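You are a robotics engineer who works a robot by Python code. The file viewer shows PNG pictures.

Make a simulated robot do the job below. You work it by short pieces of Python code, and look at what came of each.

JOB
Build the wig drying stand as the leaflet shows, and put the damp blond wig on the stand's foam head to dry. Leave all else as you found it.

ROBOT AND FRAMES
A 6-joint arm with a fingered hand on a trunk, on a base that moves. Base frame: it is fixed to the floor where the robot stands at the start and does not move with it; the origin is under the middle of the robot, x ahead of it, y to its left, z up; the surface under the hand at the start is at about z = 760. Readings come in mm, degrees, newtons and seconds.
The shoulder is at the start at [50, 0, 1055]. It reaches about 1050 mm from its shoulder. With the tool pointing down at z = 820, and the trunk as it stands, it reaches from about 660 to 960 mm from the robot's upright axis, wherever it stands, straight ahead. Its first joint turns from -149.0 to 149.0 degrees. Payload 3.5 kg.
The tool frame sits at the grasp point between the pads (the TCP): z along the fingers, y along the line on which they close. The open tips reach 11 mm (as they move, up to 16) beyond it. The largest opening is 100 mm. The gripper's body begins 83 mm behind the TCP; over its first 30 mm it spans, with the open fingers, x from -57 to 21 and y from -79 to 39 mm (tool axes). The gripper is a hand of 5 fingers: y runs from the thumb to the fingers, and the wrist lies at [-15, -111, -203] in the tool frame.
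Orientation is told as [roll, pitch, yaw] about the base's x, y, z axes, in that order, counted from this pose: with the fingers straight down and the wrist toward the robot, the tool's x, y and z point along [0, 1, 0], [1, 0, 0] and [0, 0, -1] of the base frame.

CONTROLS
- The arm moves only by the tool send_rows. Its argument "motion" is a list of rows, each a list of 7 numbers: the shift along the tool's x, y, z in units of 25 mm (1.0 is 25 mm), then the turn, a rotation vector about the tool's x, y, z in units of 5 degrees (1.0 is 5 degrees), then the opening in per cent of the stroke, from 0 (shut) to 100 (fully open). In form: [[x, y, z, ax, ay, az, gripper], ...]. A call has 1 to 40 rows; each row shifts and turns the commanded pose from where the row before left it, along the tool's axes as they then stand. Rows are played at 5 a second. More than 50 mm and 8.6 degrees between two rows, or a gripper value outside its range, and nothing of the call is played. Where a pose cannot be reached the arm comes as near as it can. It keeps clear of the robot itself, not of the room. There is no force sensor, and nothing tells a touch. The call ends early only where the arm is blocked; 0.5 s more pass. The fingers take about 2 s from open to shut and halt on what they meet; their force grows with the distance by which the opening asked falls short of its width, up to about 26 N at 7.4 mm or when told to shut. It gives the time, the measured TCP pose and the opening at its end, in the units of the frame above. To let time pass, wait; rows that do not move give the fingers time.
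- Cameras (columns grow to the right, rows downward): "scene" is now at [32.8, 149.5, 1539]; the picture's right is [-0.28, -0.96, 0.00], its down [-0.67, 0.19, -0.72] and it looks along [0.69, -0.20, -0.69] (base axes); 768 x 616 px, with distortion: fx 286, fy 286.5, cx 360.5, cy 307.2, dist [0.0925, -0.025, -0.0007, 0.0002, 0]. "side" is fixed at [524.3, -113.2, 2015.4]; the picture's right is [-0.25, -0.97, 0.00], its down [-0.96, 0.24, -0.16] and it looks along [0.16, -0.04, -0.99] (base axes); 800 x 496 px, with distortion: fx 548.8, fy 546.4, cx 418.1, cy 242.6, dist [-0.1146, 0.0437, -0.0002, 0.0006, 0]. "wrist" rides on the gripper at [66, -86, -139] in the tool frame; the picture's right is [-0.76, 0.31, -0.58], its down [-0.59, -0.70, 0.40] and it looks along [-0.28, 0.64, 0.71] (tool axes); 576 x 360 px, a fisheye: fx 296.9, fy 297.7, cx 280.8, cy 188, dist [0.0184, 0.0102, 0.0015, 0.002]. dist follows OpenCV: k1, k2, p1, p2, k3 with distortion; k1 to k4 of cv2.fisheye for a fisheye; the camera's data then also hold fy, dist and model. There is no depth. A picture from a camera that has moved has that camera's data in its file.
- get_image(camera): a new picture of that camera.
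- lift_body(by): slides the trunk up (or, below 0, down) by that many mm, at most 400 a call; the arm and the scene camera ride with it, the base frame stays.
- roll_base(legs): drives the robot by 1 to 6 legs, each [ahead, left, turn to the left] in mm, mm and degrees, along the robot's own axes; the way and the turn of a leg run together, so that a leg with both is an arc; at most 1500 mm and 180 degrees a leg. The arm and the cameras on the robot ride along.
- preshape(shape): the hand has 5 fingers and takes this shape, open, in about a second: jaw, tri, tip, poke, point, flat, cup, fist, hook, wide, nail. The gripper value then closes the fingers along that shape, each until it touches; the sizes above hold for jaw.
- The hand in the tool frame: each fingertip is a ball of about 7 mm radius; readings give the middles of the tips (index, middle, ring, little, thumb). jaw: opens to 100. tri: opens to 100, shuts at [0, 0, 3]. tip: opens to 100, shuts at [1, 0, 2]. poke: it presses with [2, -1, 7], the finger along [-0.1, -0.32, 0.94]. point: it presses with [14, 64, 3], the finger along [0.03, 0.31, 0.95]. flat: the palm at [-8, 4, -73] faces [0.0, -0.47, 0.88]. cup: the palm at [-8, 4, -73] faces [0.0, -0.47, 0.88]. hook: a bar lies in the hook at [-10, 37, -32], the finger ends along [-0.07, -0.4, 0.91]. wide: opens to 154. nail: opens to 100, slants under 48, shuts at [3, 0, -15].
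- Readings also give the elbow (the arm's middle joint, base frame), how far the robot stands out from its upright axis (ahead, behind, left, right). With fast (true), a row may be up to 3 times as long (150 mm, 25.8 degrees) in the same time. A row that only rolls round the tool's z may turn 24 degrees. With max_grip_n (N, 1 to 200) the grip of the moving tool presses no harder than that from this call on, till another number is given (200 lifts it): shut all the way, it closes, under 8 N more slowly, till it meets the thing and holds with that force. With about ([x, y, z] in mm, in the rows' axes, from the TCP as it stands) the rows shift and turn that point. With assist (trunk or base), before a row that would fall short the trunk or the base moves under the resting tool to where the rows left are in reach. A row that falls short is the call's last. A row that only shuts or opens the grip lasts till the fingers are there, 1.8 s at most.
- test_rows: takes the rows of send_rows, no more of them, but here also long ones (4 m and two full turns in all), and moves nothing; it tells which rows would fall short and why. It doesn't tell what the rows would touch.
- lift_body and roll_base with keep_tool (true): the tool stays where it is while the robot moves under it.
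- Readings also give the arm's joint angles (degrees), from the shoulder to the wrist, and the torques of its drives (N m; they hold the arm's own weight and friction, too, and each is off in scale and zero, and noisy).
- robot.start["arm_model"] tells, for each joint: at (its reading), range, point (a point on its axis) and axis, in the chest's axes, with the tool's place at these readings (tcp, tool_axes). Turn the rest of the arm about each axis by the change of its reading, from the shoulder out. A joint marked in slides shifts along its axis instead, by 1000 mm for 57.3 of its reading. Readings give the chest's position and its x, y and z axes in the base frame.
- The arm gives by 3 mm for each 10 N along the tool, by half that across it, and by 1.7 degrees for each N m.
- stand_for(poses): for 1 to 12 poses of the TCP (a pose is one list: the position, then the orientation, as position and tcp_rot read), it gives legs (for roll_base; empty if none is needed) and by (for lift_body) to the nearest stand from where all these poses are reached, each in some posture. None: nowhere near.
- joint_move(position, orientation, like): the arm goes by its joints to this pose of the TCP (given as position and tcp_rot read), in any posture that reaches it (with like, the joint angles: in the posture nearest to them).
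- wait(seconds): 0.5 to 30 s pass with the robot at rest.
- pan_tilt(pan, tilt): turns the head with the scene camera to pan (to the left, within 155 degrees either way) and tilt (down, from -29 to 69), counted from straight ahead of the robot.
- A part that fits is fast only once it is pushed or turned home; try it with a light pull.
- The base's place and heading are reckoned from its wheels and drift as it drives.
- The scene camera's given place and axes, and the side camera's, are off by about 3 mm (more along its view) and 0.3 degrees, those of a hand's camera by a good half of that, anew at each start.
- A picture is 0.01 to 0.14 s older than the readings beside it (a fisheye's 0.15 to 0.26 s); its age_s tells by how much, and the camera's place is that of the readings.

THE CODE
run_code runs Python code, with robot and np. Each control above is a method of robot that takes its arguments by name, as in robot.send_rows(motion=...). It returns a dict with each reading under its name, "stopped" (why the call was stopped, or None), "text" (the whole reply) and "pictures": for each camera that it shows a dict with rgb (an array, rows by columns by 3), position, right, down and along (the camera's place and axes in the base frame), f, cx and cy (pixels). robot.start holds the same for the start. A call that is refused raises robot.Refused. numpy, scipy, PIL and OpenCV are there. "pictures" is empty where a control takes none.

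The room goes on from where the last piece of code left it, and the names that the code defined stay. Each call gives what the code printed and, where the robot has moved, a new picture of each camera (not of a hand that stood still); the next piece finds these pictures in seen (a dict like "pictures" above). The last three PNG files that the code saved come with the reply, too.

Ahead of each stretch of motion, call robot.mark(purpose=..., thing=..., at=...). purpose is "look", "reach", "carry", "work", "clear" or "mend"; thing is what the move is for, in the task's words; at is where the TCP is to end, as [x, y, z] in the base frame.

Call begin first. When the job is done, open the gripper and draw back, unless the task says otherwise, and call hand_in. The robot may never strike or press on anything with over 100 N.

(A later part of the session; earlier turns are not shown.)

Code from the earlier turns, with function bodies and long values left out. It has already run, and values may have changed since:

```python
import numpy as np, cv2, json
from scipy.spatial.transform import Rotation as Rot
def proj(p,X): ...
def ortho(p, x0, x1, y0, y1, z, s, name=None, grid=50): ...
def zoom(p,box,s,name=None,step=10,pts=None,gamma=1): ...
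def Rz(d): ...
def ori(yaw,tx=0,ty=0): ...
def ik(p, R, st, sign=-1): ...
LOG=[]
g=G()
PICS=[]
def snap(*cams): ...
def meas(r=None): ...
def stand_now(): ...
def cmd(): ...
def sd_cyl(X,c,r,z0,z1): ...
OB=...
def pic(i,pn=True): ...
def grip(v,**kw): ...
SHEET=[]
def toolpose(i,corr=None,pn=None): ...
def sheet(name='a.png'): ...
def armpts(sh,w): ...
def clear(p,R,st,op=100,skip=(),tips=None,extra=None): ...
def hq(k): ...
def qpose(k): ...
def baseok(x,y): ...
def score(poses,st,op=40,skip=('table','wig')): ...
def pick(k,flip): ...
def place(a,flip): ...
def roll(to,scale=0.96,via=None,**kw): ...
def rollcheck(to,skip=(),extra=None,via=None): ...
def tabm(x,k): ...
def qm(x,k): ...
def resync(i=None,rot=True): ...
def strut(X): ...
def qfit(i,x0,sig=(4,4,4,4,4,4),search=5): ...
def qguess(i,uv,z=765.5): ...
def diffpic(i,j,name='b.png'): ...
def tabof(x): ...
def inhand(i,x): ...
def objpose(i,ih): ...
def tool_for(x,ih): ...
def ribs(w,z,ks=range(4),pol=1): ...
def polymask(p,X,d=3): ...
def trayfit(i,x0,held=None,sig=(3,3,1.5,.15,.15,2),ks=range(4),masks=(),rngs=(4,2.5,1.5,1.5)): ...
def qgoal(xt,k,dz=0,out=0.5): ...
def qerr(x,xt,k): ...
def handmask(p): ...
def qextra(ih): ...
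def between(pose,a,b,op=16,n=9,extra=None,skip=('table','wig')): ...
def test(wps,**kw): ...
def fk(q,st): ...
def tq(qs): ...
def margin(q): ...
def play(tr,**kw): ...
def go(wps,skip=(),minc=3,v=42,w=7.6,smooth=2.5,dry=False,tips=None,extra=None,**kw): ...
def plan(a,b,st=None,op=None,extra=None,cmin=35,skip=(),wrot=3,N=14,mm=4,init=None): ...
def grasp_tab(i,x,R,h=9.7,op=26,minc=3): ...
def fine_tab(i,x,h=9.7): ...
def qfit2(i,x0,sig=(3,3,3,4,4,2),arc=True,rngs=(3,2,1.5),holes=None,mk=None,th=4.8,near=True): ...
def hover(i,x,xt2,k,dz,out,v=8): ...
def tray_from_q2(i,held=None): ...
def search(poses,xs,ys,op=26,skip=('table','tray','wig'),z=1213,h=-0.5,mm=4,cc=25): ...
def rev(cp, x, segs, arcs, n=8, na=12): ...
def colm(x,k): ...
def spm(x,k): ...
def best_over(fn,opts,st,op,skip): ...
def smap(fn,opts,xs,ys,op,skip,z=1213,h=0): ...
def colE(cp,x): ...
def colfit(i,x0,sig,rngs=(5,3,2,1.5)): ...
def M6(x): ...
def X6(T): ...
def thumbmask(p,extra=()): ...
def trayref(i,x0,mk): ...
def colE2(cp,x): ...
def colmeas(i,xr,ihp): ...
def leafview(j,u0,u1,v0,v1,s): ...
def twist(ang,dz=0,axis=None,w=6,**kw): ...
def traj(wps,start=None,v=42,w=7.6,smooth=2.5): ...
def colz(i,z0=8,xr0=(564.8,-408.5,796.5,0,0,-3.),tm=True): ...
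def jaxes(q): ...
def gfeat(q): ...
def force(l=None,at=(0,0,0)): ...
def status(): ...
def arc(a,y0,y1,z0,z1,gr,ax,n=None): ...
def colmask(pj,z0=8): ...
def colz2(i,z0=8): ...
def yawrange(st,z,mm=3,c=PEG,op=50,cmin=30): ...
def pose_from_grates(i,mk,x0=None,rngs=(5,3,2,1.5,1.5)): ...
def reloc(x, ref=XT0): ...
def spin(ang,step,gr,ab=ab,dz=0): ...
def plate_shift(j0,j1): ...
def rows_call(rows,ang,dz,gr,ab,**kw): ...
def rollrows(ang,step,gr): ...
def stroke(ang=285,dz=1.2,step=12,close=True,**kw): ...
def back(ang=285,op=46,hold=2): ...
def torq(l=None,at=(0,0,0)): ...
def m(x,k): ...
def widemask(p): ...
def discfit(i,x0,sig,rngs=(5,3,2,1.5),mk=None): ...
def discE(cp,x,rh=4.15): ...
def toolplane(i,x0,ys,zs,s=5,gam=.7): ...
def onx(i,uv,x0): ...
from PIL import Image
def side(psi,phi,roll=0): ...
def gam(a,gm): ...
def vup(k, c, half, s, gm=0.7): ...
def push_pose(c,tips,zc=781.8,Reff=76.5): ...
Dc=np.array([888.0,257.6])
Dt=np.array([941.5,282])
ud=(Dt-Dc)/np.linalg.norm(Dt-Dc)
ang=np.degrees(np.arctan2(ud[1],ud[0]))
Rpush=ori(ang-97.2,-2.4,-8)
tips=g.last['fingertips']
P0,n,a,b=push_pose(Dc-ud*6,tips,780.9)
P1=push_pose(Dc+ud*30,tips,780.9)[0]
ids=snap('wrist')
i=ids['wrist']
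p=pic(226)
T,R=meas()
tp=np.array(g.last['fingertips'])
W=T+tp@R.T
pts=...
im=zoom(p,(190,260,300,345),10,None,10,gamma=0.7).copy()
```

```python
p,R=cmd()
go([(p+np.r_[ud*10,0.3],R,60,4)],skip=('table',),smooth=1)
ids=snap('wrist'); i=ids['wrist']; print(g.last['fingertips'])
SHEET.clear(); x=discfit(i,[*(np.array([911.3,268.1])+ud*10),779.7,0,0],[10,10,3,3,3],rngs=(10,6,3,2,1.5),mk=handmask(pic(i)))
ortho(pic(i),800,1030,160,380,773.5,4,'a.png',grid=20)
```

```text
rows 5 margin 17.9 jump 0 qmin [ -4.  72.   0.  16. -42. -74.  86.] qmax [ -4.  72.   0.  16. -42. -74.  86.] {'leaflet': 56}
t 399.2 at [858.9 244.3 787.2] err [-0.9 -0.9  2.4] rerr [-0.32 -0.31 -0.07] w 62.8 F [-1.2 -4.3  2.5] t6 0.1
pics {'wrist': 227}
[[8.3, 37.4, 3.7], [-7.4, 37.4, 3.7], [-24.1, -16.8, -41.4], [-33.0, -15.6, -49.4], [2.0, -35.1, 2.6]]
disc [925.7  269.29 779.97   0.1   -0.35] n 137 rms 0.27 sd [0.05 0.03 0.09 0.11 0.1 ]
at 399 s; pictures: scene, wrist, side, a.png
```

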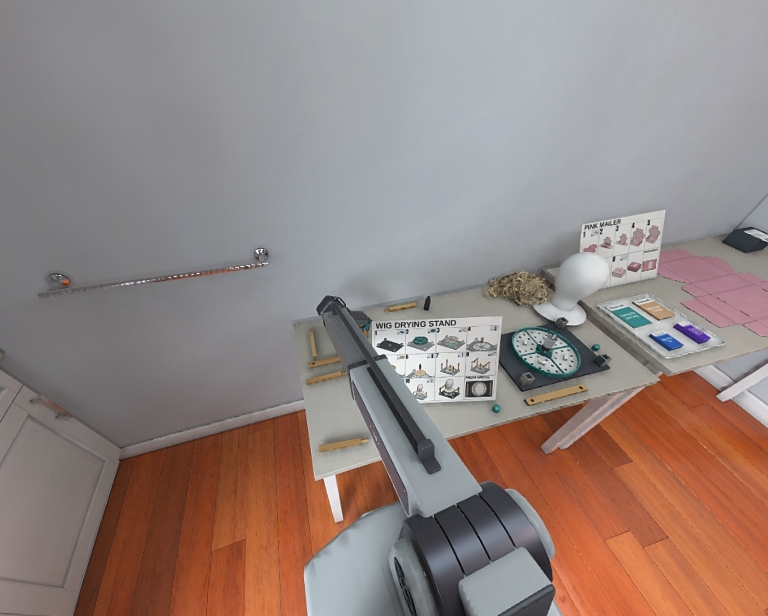

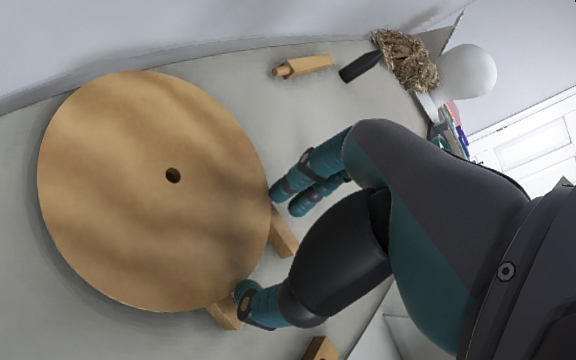

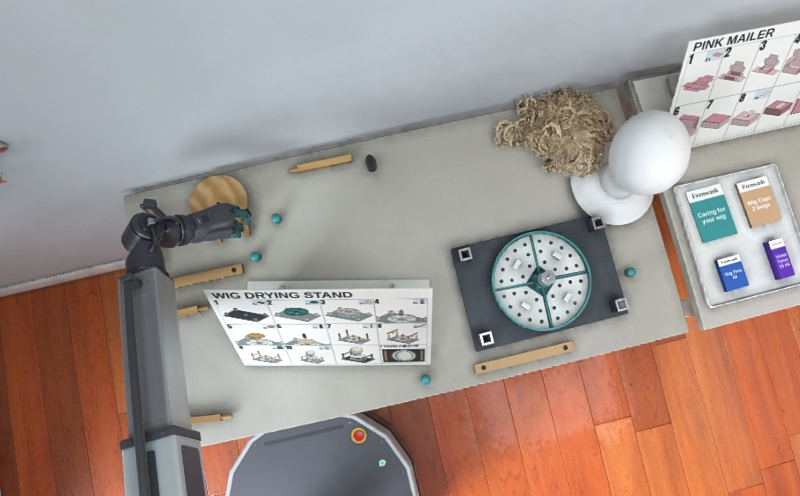

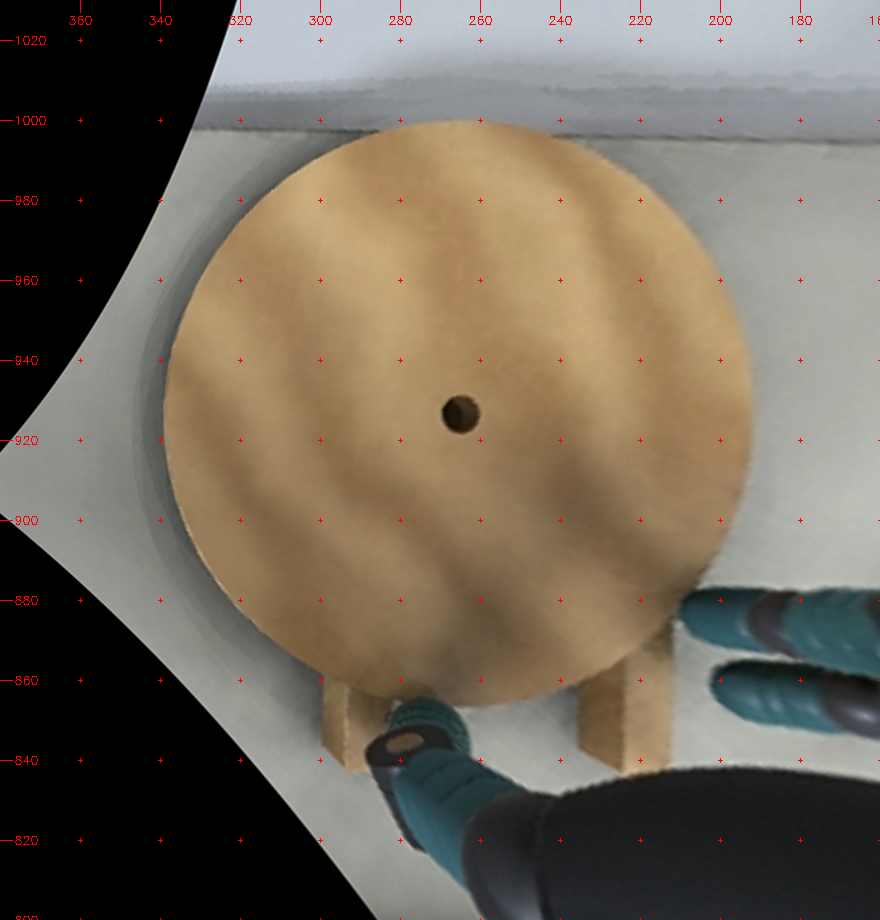

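```python
resync(); p,R=cmd(); c0=np.array([925.7,269.3,0]); c1=np.array([941.0,281,0])
def about(p,R,c,a,d): Q=Rz(a); return (c+Q@(p-c)+d,Q@R)
W=[(*about(p,R,c0,9,(c1-c0)*0.3),60,4),(*about(p,R,c0,15,(c1-c0)),60,4)]
for w in W: print((w[0]+np.array(tips)@w[1].T)[[0,1,4]].round(1))
go(W,skip=('table',),smooth=1.5,w=3)
ids=snap('wrist'); i=ids['wrist']; print(g.last['fingertips'])
SHEET.clear(); x=discfit(i,[*c1[:2],779.7,0,0],[10,10,5,10,10],rngs=(10,6,3,2,1.5),mk=handmask(pic(i))); sheet('b.png')
ortho(pic(i),800,1030,160,380,773.5,4,'a.png',grid=20)
```

```text
[[892.6 208.3 783.9]
 [877.8 200.5 786.4]
 [851.2 271.2 783.4]]
[[910.3 212.9 783.9]
 [896.3 203.6 786.4]
 [862.6 271.2 783.4]]
rows 10 margin 18.9 jump 2 qmin [ -4.  72.   0.  15. -43. -74.  75.] qmax [ -3.  72.   0.  16. -42. -64.  86.] {'leaflet': 48}
t 401.3 at [882.5 242.  786.6] err [-0.5  2.5 -0.6] rerr [-0.05  0.08 -0.3 ] w 60.2 F [-0.8 -0.1  0.8] t6 0.05
pics {'wrist': 228}
[[8.9, 36.2, 4.2], [-7.4, 37.4, 3.7], [-24.1, -16.8, -41.4], [-34.1, -15.7, -49.3], [0.3, -38.2, 3.0]]
disc [935.53 282.28 778.45   0.04  -0.35] n 134 rms 0.28 sd [0.05 0.03 0.09 0.1  0.1 ]
at 401 s; pictures: scene, wrist, side, b.png, a.png
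```

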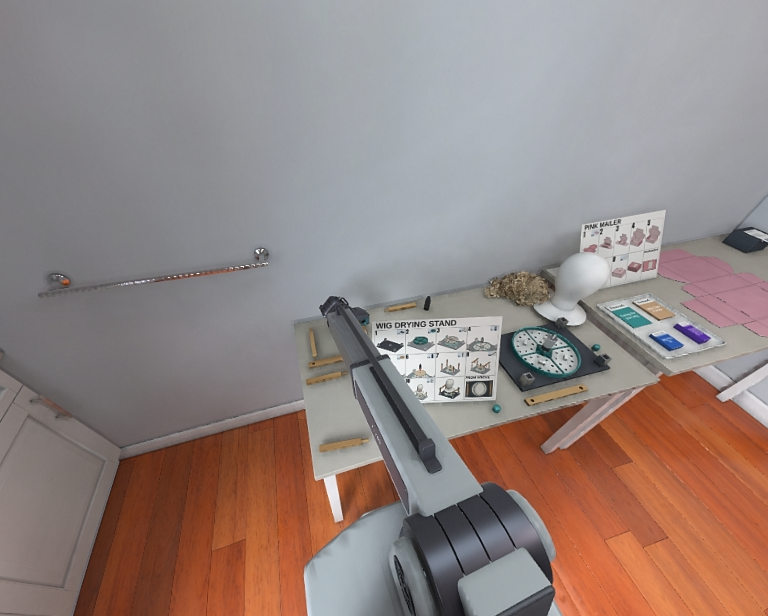

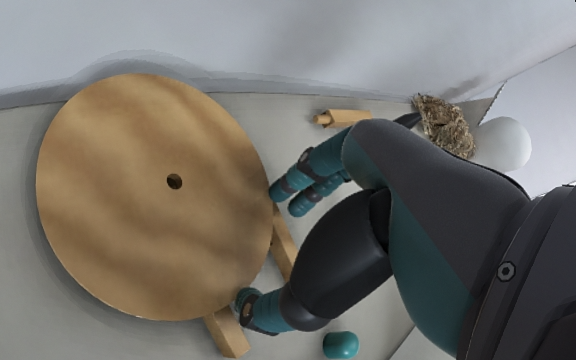

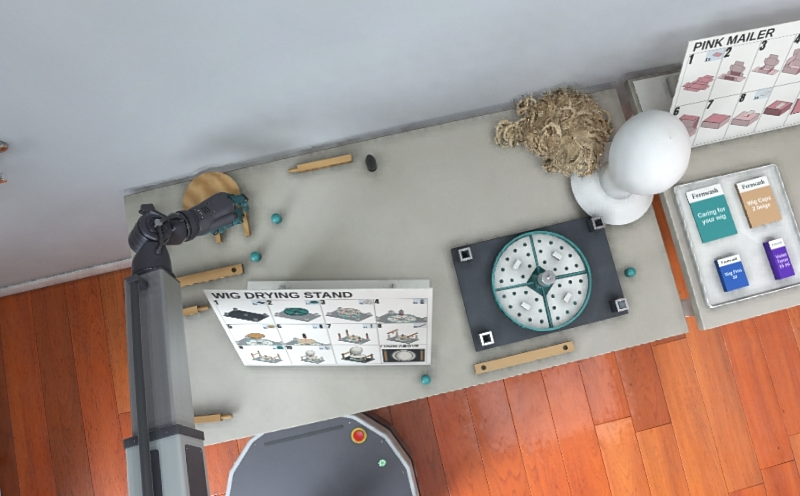

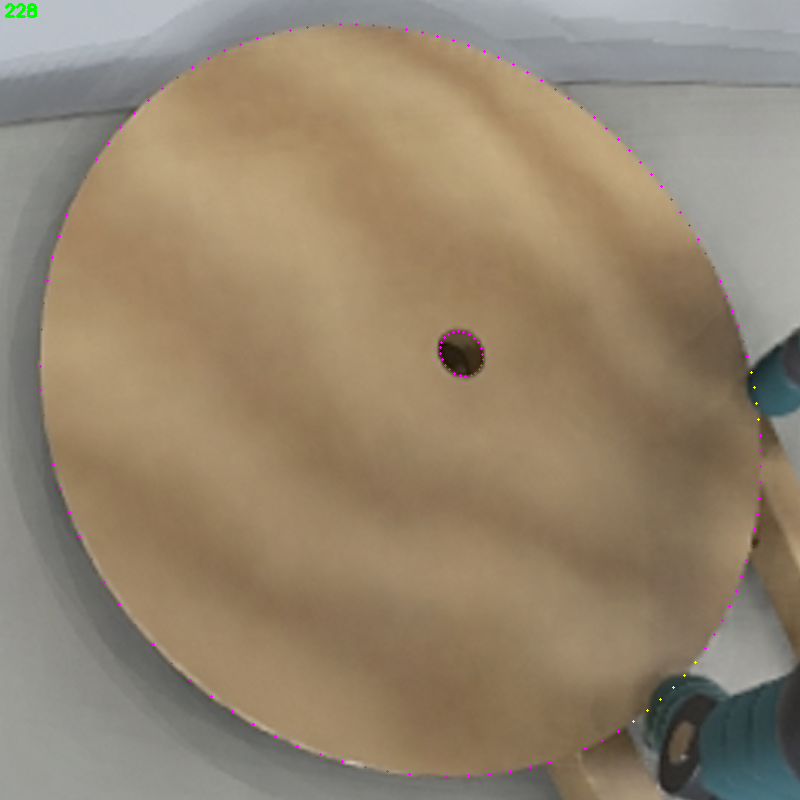

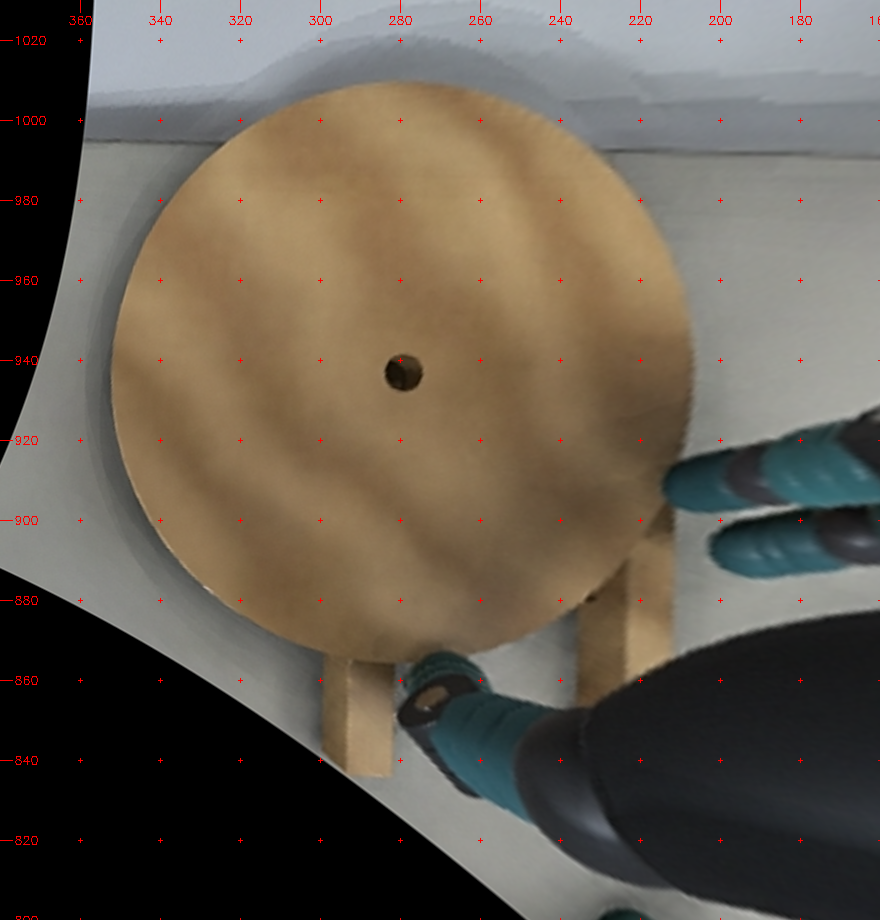

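```python
resync(); p,R=cmd()
go([(p+[7,0,0],R,60,3)],skip=('table',),smooth=1)
ids=snap('wrist'); i=ids['wrist']; print(g.last['fingertips'])
SHEET.clear(); x=discfit(i,[942.5,282,778.5,0,0],[10,10,5,10,10],rngs=(10,6,3,2,1.5),mk=handmask(pic(i))); sheet('b.png')
```

```text
rows 5 margin 18.4 jump 0 qmin [ -3.  72.   0.  16. -43. -64.  75.] qmax [ -3.  72.   0.  16. -43. -64.  75.] {'leaflet': 50}
t 402.4 at [889.9 240.2 787.3] err [ 0.5 -1.8  0.7] rerr [ 0.08  0.05 -0.  ] w 60.2 F [-0.2 -0.5 -0.9] t6 0.06
pics {'wrist': 229}
[[7.7, 37.3, 4.3], [-7.4, 37.4, 3.7], [-24.1, -16.8, -41.4], [-34.1, -15.7, -49.3], [0.3, -38.2, 3.0]]
disc [943.05 284.69 779.49   0.07   0.61] n 136 rms 0.29 sd [0.05 0.03 0.08 0.1  0.1 ]
at 402 s; pictures: scene, wrist, side, b.png
```

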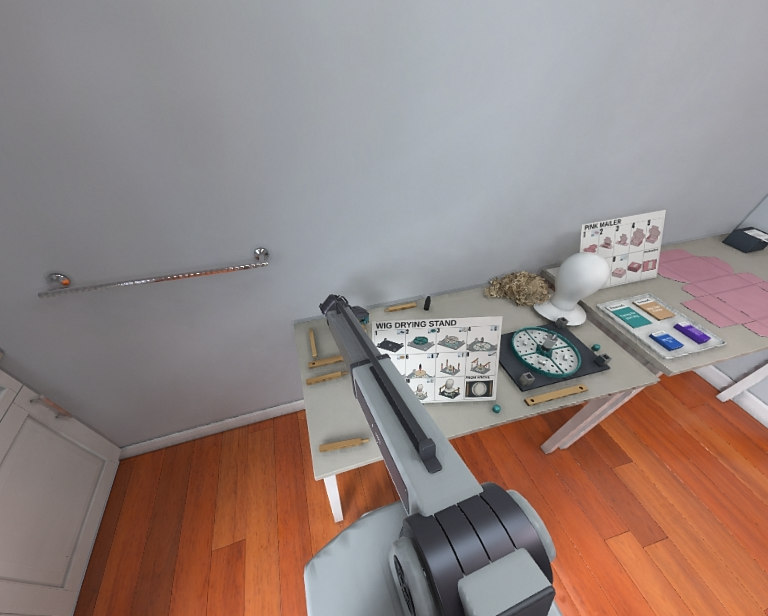

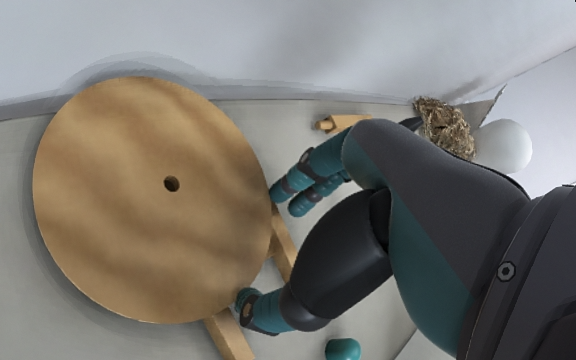

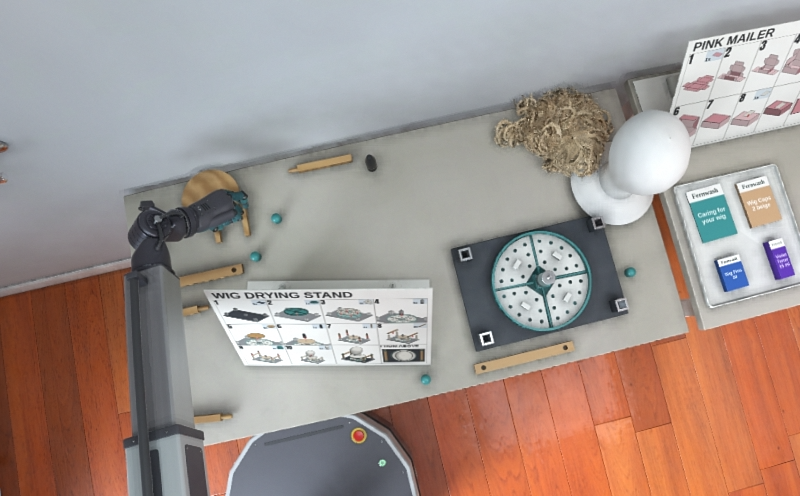

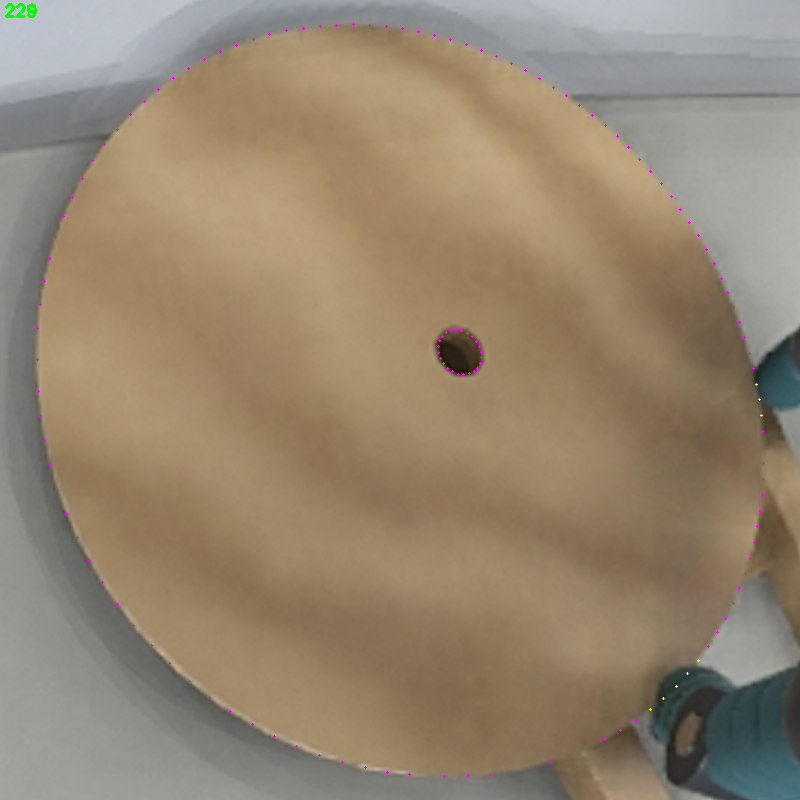

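```python
OB['disc']=lambda X:sd_cyl(X,(943,284.7),70,760,792)
OB['wall']=lambda X:(1010+0.02*X[:,1])-X[:,0]
def jrot(qa,qb,st,S): return [fk(qa+(qb-qa)*s,st)[1] for s in S]
st=stand_now(); resync(); p,R=cmd()
psi=-42; uh=np.array([np.cos(np.radians(psi)),np.sin(np.radians(psi)),0]); Rs=side(psi,34)
ftip=np.array([0,22,4.]); Pft=np.array([943,284.7,783])-uh*(70+28); Ppre=Pft-Rs@ftip; print(Ppre)
pa=p+[-4,0,16]; pb=p+[-12,22,42]
qa=ik(pb,R,st)[0]; qb=ik(Ppre+[0,0,15],Rs,st)[0]; print(qa.round(0),qb.round(0))
S=np.linspace(0,1,13)[1:]; RR=jrot(qa,qb,st,S)
Wp=[(pa,R,60,4),(pb,R,55,20)]+[(pb+(Ppre+[0,0,15]-pb)*s+np.array([-10,10,18])*np.sin(np.pi*s),r,55-25*s) for s,r in zip(S,RR)]+[(Ppre,Rs,30,10)]
tr=go(Wp,skip=(),dry=True)
for t in tr[::3]: print(t[0].round(0),{k:round(v) for k,v in clear(t[0],t[1],st,t[2]).items() if v<50})
```

```text
[876.85 344.26 803.48]
[ -5.  75.   0.  15. -42. -67.  74.] [  -9.   75.    0.   14.  -16.  -64. -123.]
rows 37 margin 18.5 jump 8 qmin [ -10.   73.    0.   14.  -43.  -68. -123.] qmax [ -3.  77.   0.  16. -16. -63.  75.] {'table': 15, 'leaflet': 49, 'disc': -5}
[890. 240. 788.] {'table': 15, 'leaflet': 49, 'disc': -5}
[887. 240. 798.] {'table': 25, 'disc': -1}
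[880. 257. 823.] {'disc': 20}
[875. 274. 834.] {'disc': 26}
[871. 287. 838.] {'disc': 25}
[869. 298. 841.] {'disc': 23}
[868. 309. 842.] {'disc': 20}
[868. 318. 841.] {'table': 48, 'disc': 18}
[869. 327. 837.] {'table': 44, 'disc': 19}
[871. 334. 831.] {'table': 39, 'disc': 17}
[874. 340. 824.] {'table': 34, 'disc': 19}
[877. 344. 811.] {'table': 22, 'disc': 21}
[877. 344. 803.] {'table': 15, 'disc': 21}
at 402 s; pictures: none, as the robot has not moved
```

```python
robot.mark(purpose='reach',thing='wooden disc, at its raised rim',at=list(Ppre))
go(Wp,skip=('disc',))
ids=snap('wrist','side'); i=ids['wrist']; print(g.last['fingertips'])
SHEET.clear(); x=discfit(i,[944,284.7,778,0,10],[10,10,5,10,10],rngs=(12,8,5,3,2,1.5),mk=handmask(pic(i))); sheet('b.png')
```

```text
rows 37 margin 18.5 jump 8 qmin [ -10.   73.    0.   14.  -43.  -68. -123.] qmax [ -3.  77.   0.  16. -16. -63.  75.] {'table': 15, 'leaflet': 49}
t 409.9 at [876.4 345.2 802.8] err [-0.4  0.9 -0.7] rerr [-0.16 -0.26  0.52] w 32.2 F [ 0.3  0.2 -0.2] t6 0.05
pics {'wrist': 230, 'side': 231}
[[7.8, 22.5, 3.4], [-8.2, 21.3, 3.8], [-24.1, -16.8, -41.4], [-34.1, -15.7, -49.3], [0.2, -23.0, 2.0]]
disc [945.36 284.85 775.91   0.37  11.26] n 127 rms 0.19 sd [0.21 0.14 0.27 0.1  0.12]
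at 410 s; pictures: scene, wrist, side, b.png
```

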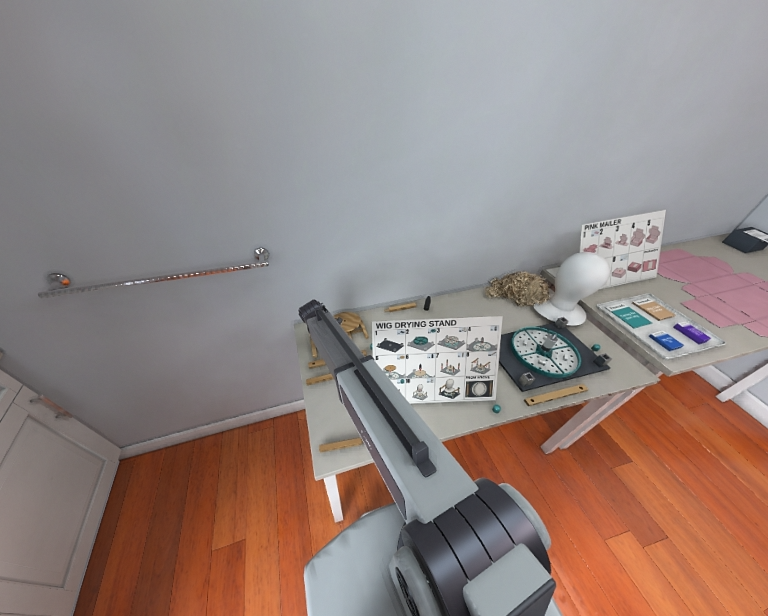

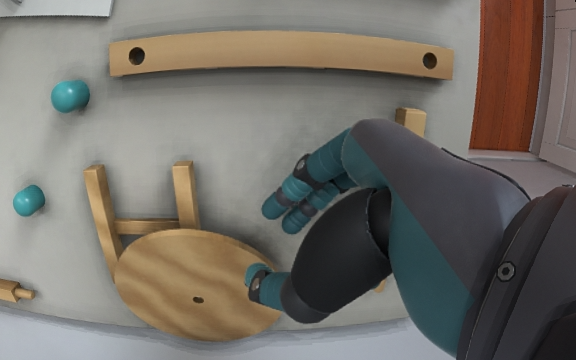

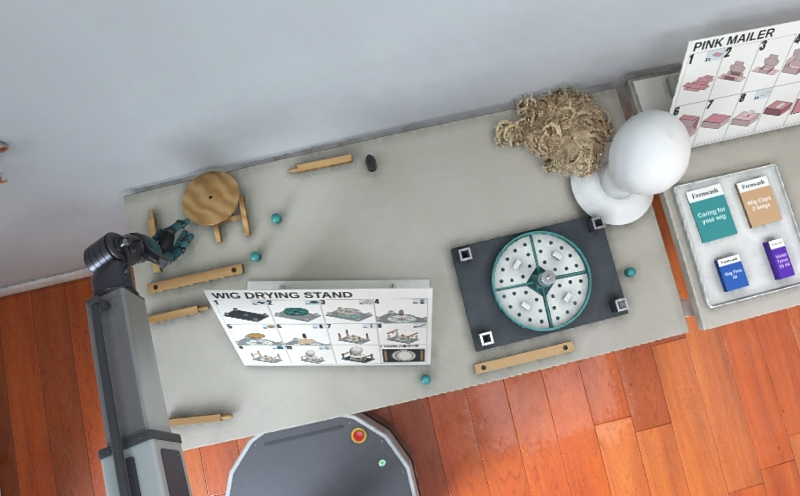

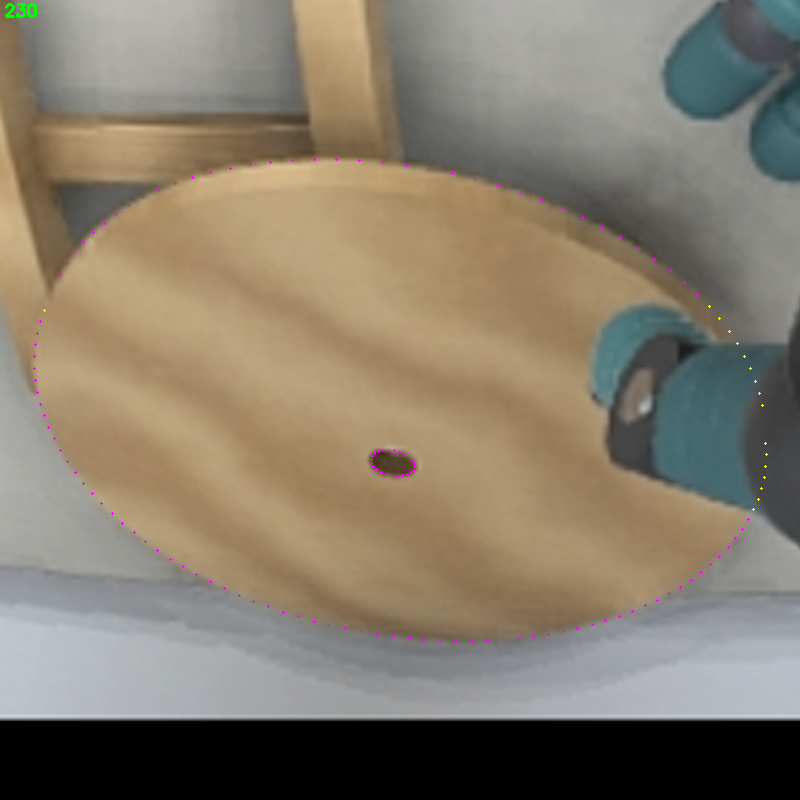

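```python
def toolplane(i,x,y0,y1,z0,z1,s,name=None,gm=0.7):
    q=PICS[i]; p=pic(i); T,R=toolpose(i,pn=g.pn.get(i))
    ys=np.arange(y0,y1,1/s); zs=np.arange(z0,z1,1/s); Z,Y=np.meshgrid(zs,ys)
    X=T+np.c_[np.full(Y.size,x),Y.ravel(),Z.ravel()]@R.T
    uv=proj(p,X).reshape(Y.shape+(2,)).astype(np.float32); im=gam(cv2.remap(p['rgb'],uv[...,0],uv[...,1],cv2.INTER_CUBIC),gm).copy()
    for y in range(int(np.ceil(y0/10)*10),y1,10):
        cv2.putText(im,str(y),(2,int((y-y0)*s)+4),0,0.45,(255,0,0),1)
        for z in range(int(np.ceil(z0/10)*10),z1,10): cv2.drawMarker(im,(int((z-z0)*s),int((y-y0)*s)),(255,0,0),cv2.MARKER_CROSS,5,1)
    for z in range(int(np.ceil(z0/10)*10),z1,10): cv2.putText(im,str(z),(int((z-z0)*s)-10,12),0,0.45,(255,0,0),1)
    if name: Image.fromarray(im).save(name)
    return im
toolplane(230,8,-60,80,-95,25,7,'a.png')
zoom(pic(230),(235,110,375,320),5,'b.png',10,gamma=0.7)
```

```text
at 410 s; pictures: a.png, b.png
```

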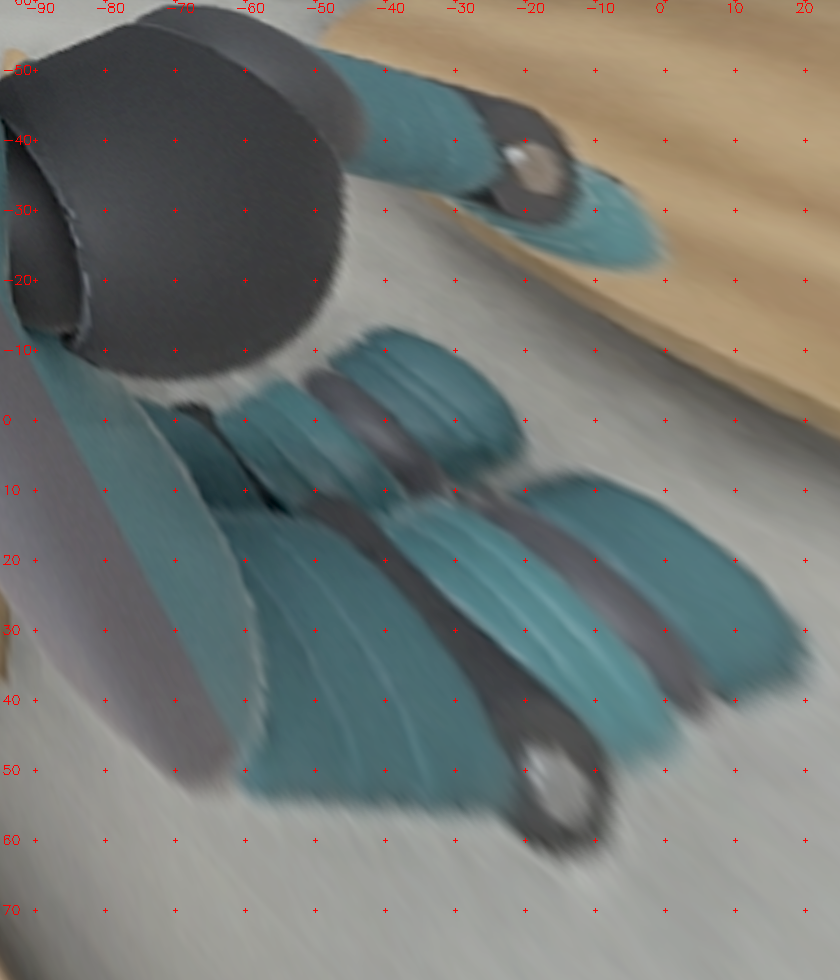

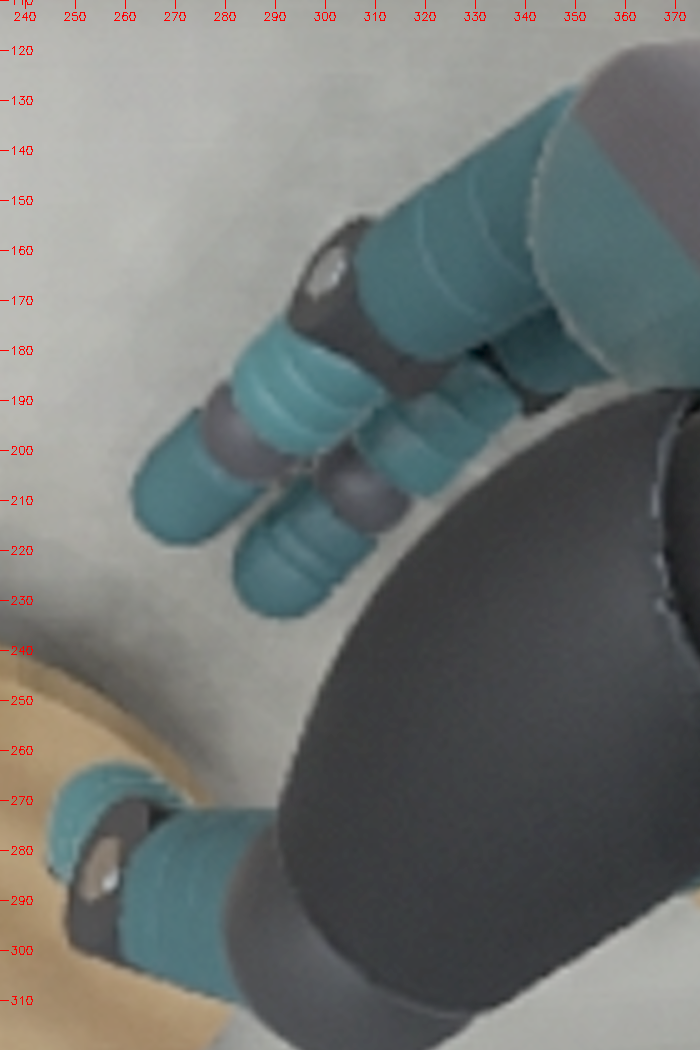

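```python
XD=x.copy(); resync()
psi=-42; uh=np.array([np.cos(np.radians(psi)),np.sin(np.radians(psi)),0]); Rs=side(psi,28,-2)
ftip=np.array([-0.2,21.9,3.6]); Rd=Rot.from_euler('xyz',[XD[3],XD[4],0],degrees=True).as_matrix()
rim=XD[:3]+Rd@(-uh*70+[0,0,-6]); print('rim underside',rim)
Fa=np.r_[rim[:2]-uh[:2]*12,768.8]; Fb=np.r_[rim[:2]+uh[:2]*16,768.3]
go([(Fa+[0,0,4]-uh*5-Rs@ftip,Rs,30,8),(Fa-Rs@ftip,Rs,30,4)],skip=('table','disc'),smooth=1.5)
ids=snap('wrist'); i=ids['wrist']; print(g.last['fingertips']); T,R=meas(); print((T+np.array(g.last['fingertips'])@R.T).round(1))
SHEET.clear(); x=discfit(i,XD,[10,10,5,10,10],rngs=(5,3,2,1.5),mk=handmask(pic(i))); sheet('b.png')
Rd=Rot.from_euler('xyz',[x[3],x[4],0],degrees=True).as_matrix(); print(x[:3]+Rd@(-uh*70+[0,0,-6]))
```

```text
rim underside [893.23 331.73 780.49]
rows 6 margin 24.4 jump 3 qmin [ -10.   72.    0.   14.  -24.  -62. -122.] qmax [ -10.   73.    0.   15.  -18.  -59. -120.] {}
t 411.2 at [888.2 337.9 791.9] err [-1.8  2.5  2.1] rerr [ 0.62  0.44 -0.31] w 32.1 F [-1.   2.   3.9] t6 -0.01
pics {'wrist': 232}
[[7.8, 22.5, 3.4], [-9.2, 21.5, 3.3], [-24.1, -16.8, -41.4], [-34.1, -15.7, -49.3], [0.2, -23.0, 2.0]]
[[876.8 336.8 770.8]
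 [888.3 349.3 771.2]
 [883.6 375.4 825.9]
 [884.6 387.9 828.4]
 [898.1 329.7 811.1]]
disc [946.65 284.19 778.46   0.44  11.32] n 123 rms 0.18 sd [0.2  0.14 0.23 0.09 0.11]
[894.53 331.07 783.14]
at 411 s; pictures: scene, wrist, side, b.png
```

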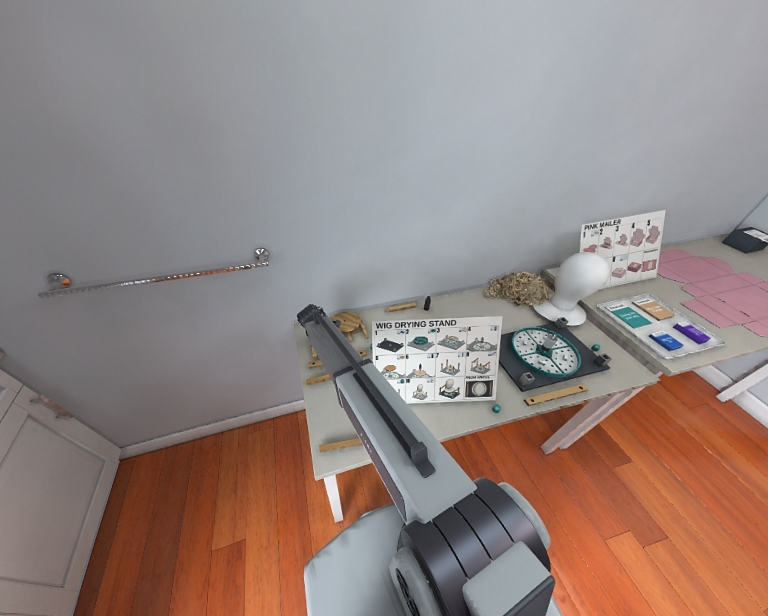

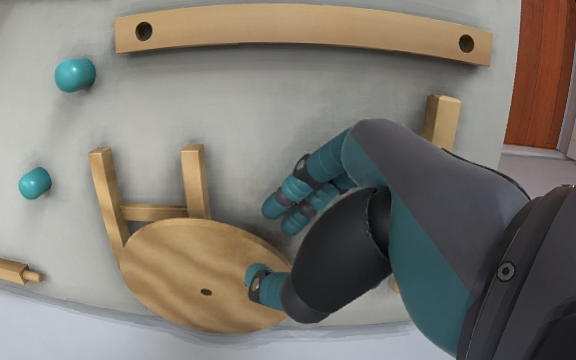

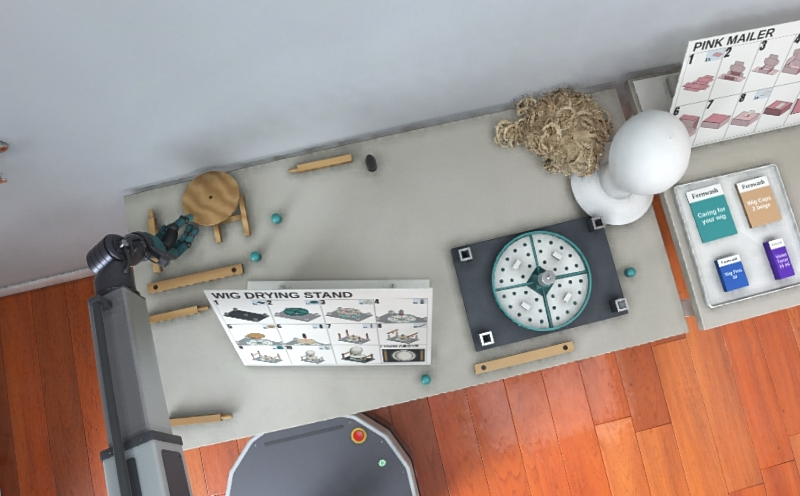

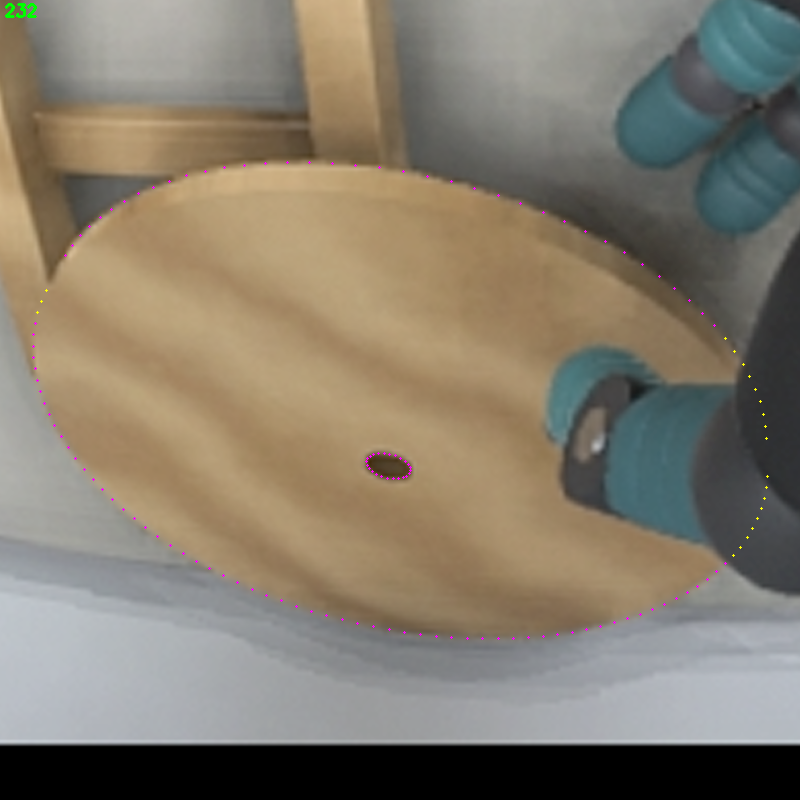

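```python
p,R=cmd(); XD=x.copy()
go([(p+[0,0,1.6]+uh*2,R,30,3),(p+[0,0,1.6]+uh*32,R,30,6)],skip=('table','disc'),smooth=1.5)
ids=snap('wrist'); i=ids['wrist']; print(g.last['fingertips']); T,R=meas(); W=(T+np.array(g.last['fingertips'])@R.T); print(W.round(1))
SHEET.clear(); x=discfit(i,XD,[10,10,5,10,10],rngs=(5,3,2,1.5),mk=handmask(pic(i))); sheet('b.png')
def indisc(x,W):
    Rd=Rot.from_euler('xyz',[x[3],x[4],0],degrees=True).as_matrix(); L=(W-x[:3])@Rd
    return np.c_[70-np.hypot(L[:,0],L[:,1]),np.degrees(np.arctan2(L[:,1],L[:,0])),L[:,2]].round(1)
print(indisc(x,W[[0,1,4]]))
```

```text
rows 9 margin 17.3 jump 0 qmin [ -10.   72.    0.   15.  -24.  -59. -122.] qmax [  -8.   72.    0.   16.  -23.  -59. -120.] {}
t 413.5 at [913.8 314.8 792.3] err [0.  0.8 0.9] rerr [ 0.75  0.6  -0.51] w 30.0 F [-2.3  2.7  5.3] t6 0.03
pics {'wrist': 233}
[[7.8, 22.5, 3.4], [-8.9, 21.8, 3.4], [-24.1, -16.8, -41.4], [-34.1, -15.7, -49.3], [-0.3, -23.5, 2.8]]
[[902.3 313.8 771.2]
 [913.6 326.1 771.3]
 [909.4 352.2 826.4]
 [910.5 364.7 828.9]
 [924.7 306.3 811.5]]
disc [947.6  284.52 777.77   0.5   11.38] n 103 rms 0.19 sd [0.18 0.14 0.27 0.12 0.12]
[[ 17.9 145.9 -15.6]
 [ 17.6 127.7 -13.4]
 [ 33.5 142.9  28.3]]
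at 413 s; pictures: scene, wrist, side, b.png
```

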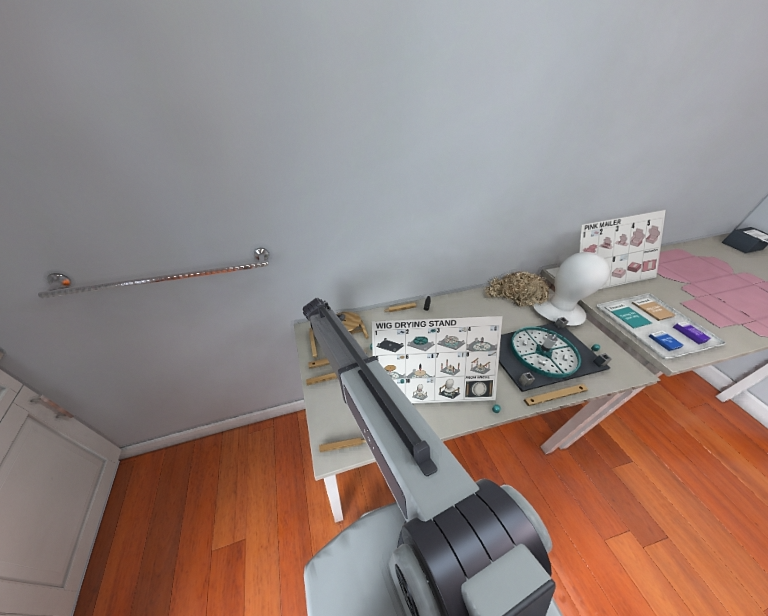

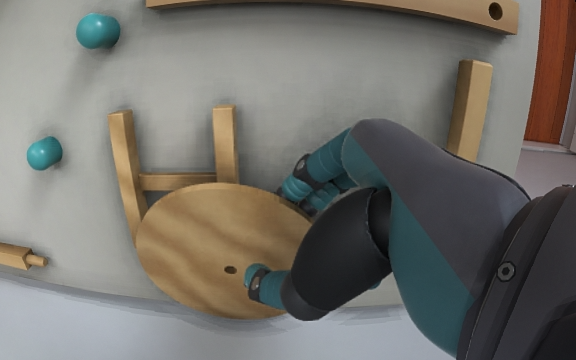

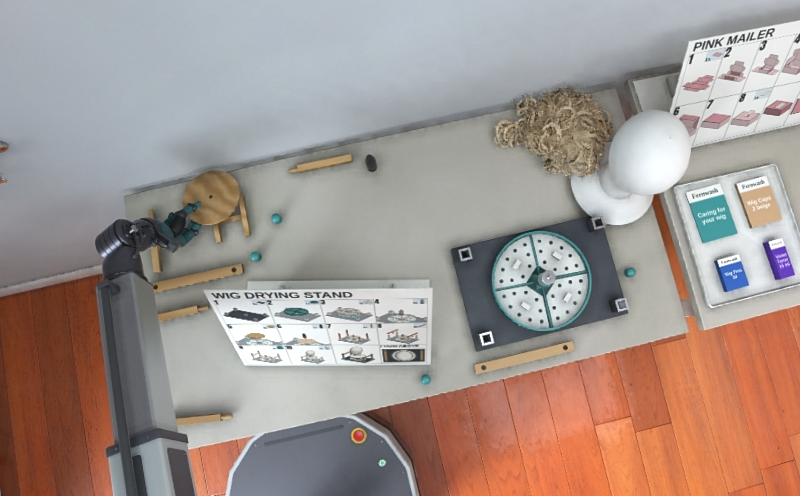

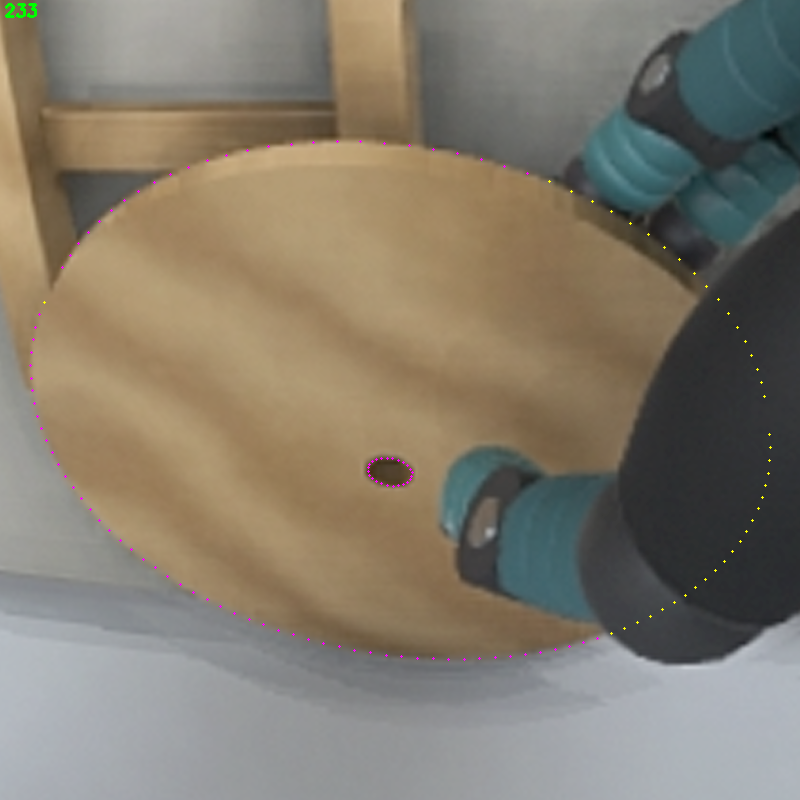

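```python
p,R=cmd(); F0=p+R@ftip+[0,0,1.0]
def fpose(F,R,gr): return (F-R@np.array([-0.2,gr/2+7,3.6]),R,gr)
W=[(*fpose(F0+[0,0,7],side(psi,23,-4),24),3),(*fpose(F0+[0,0,15],side(psi,15,-4),10),3)]
go(W,skip=('disc',),minc=-6,w=3,smooth=1.5)
grip(0,max_grip_n=200)
ids=snap('wrist'); i=ids['wrist']; T,R=meas(); W=(T+np.array(g.last['fingertips'])@R.T); print(W.round(1))
SHEET.clear(); x=discfit(i,[947,284,785,10,12],[10,10,8,10,10],rngs=(12,8,5,3,2,1.5),mk=handmask(pic(i))); sheet('b.png')
print(indisc(x,W[[0,1,4]])); ih=inhand(i,np.r_[x,0]); print(ih[0],ih[1][:,2])
```

```text
rows 8 margin 17.6 jump 3 qmin [ -11.   70.    0.   15.  -40.  -59. -122.] qmax [  -8.   72.    0.   16.  -24.  -54. -110.] {'table': 3}
t 415.6 at [908.3 319.  798.7] err [ 0.1 -0.  -0.2] rerr [ 0.13  0.37 -0.48] w 12.5 F [ 0.5  0.  -1.2] t6 -0.01
t 416.3 at [908.2 318.8 798.7] err [-0.  -0.2 -0.2] rerr [ 0.13  0.37 -0.48] w 10.2 F [ 1.  -0.2 -1.4] t6 0.08
  tips [[7.2, 11.4, 2.6], [-12.6, 8.7, 2.0], [-23.6, -19.0, -55.5], [-32.2, -17.3, -62.9], [1.1, -3.8, -1.6]]
pics {'wrist': 234}
[[902.5 313.2 787.6]
 [915.8 328.  788.9]
 [889.  370.3 830. ]
 [889.  381.7 829.7]
 [907.3 318.6 802.9]]
disc [946.21 283.2  787.78   8.13   6.39] n 110 rms 0.20 sd [0.23 0.17 0.22 0.1  0.11]
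[[ 17.9 146.3  -9.3]
 [ 16.5 124.5  -8.6]
 [ 15.6 137.8   5.5]]
[ 0.83 -3.21 53.1 ] [ 0.1  -0.99 -0.09]
at 416 s; pictures: scene, wrist, side, b.png
```

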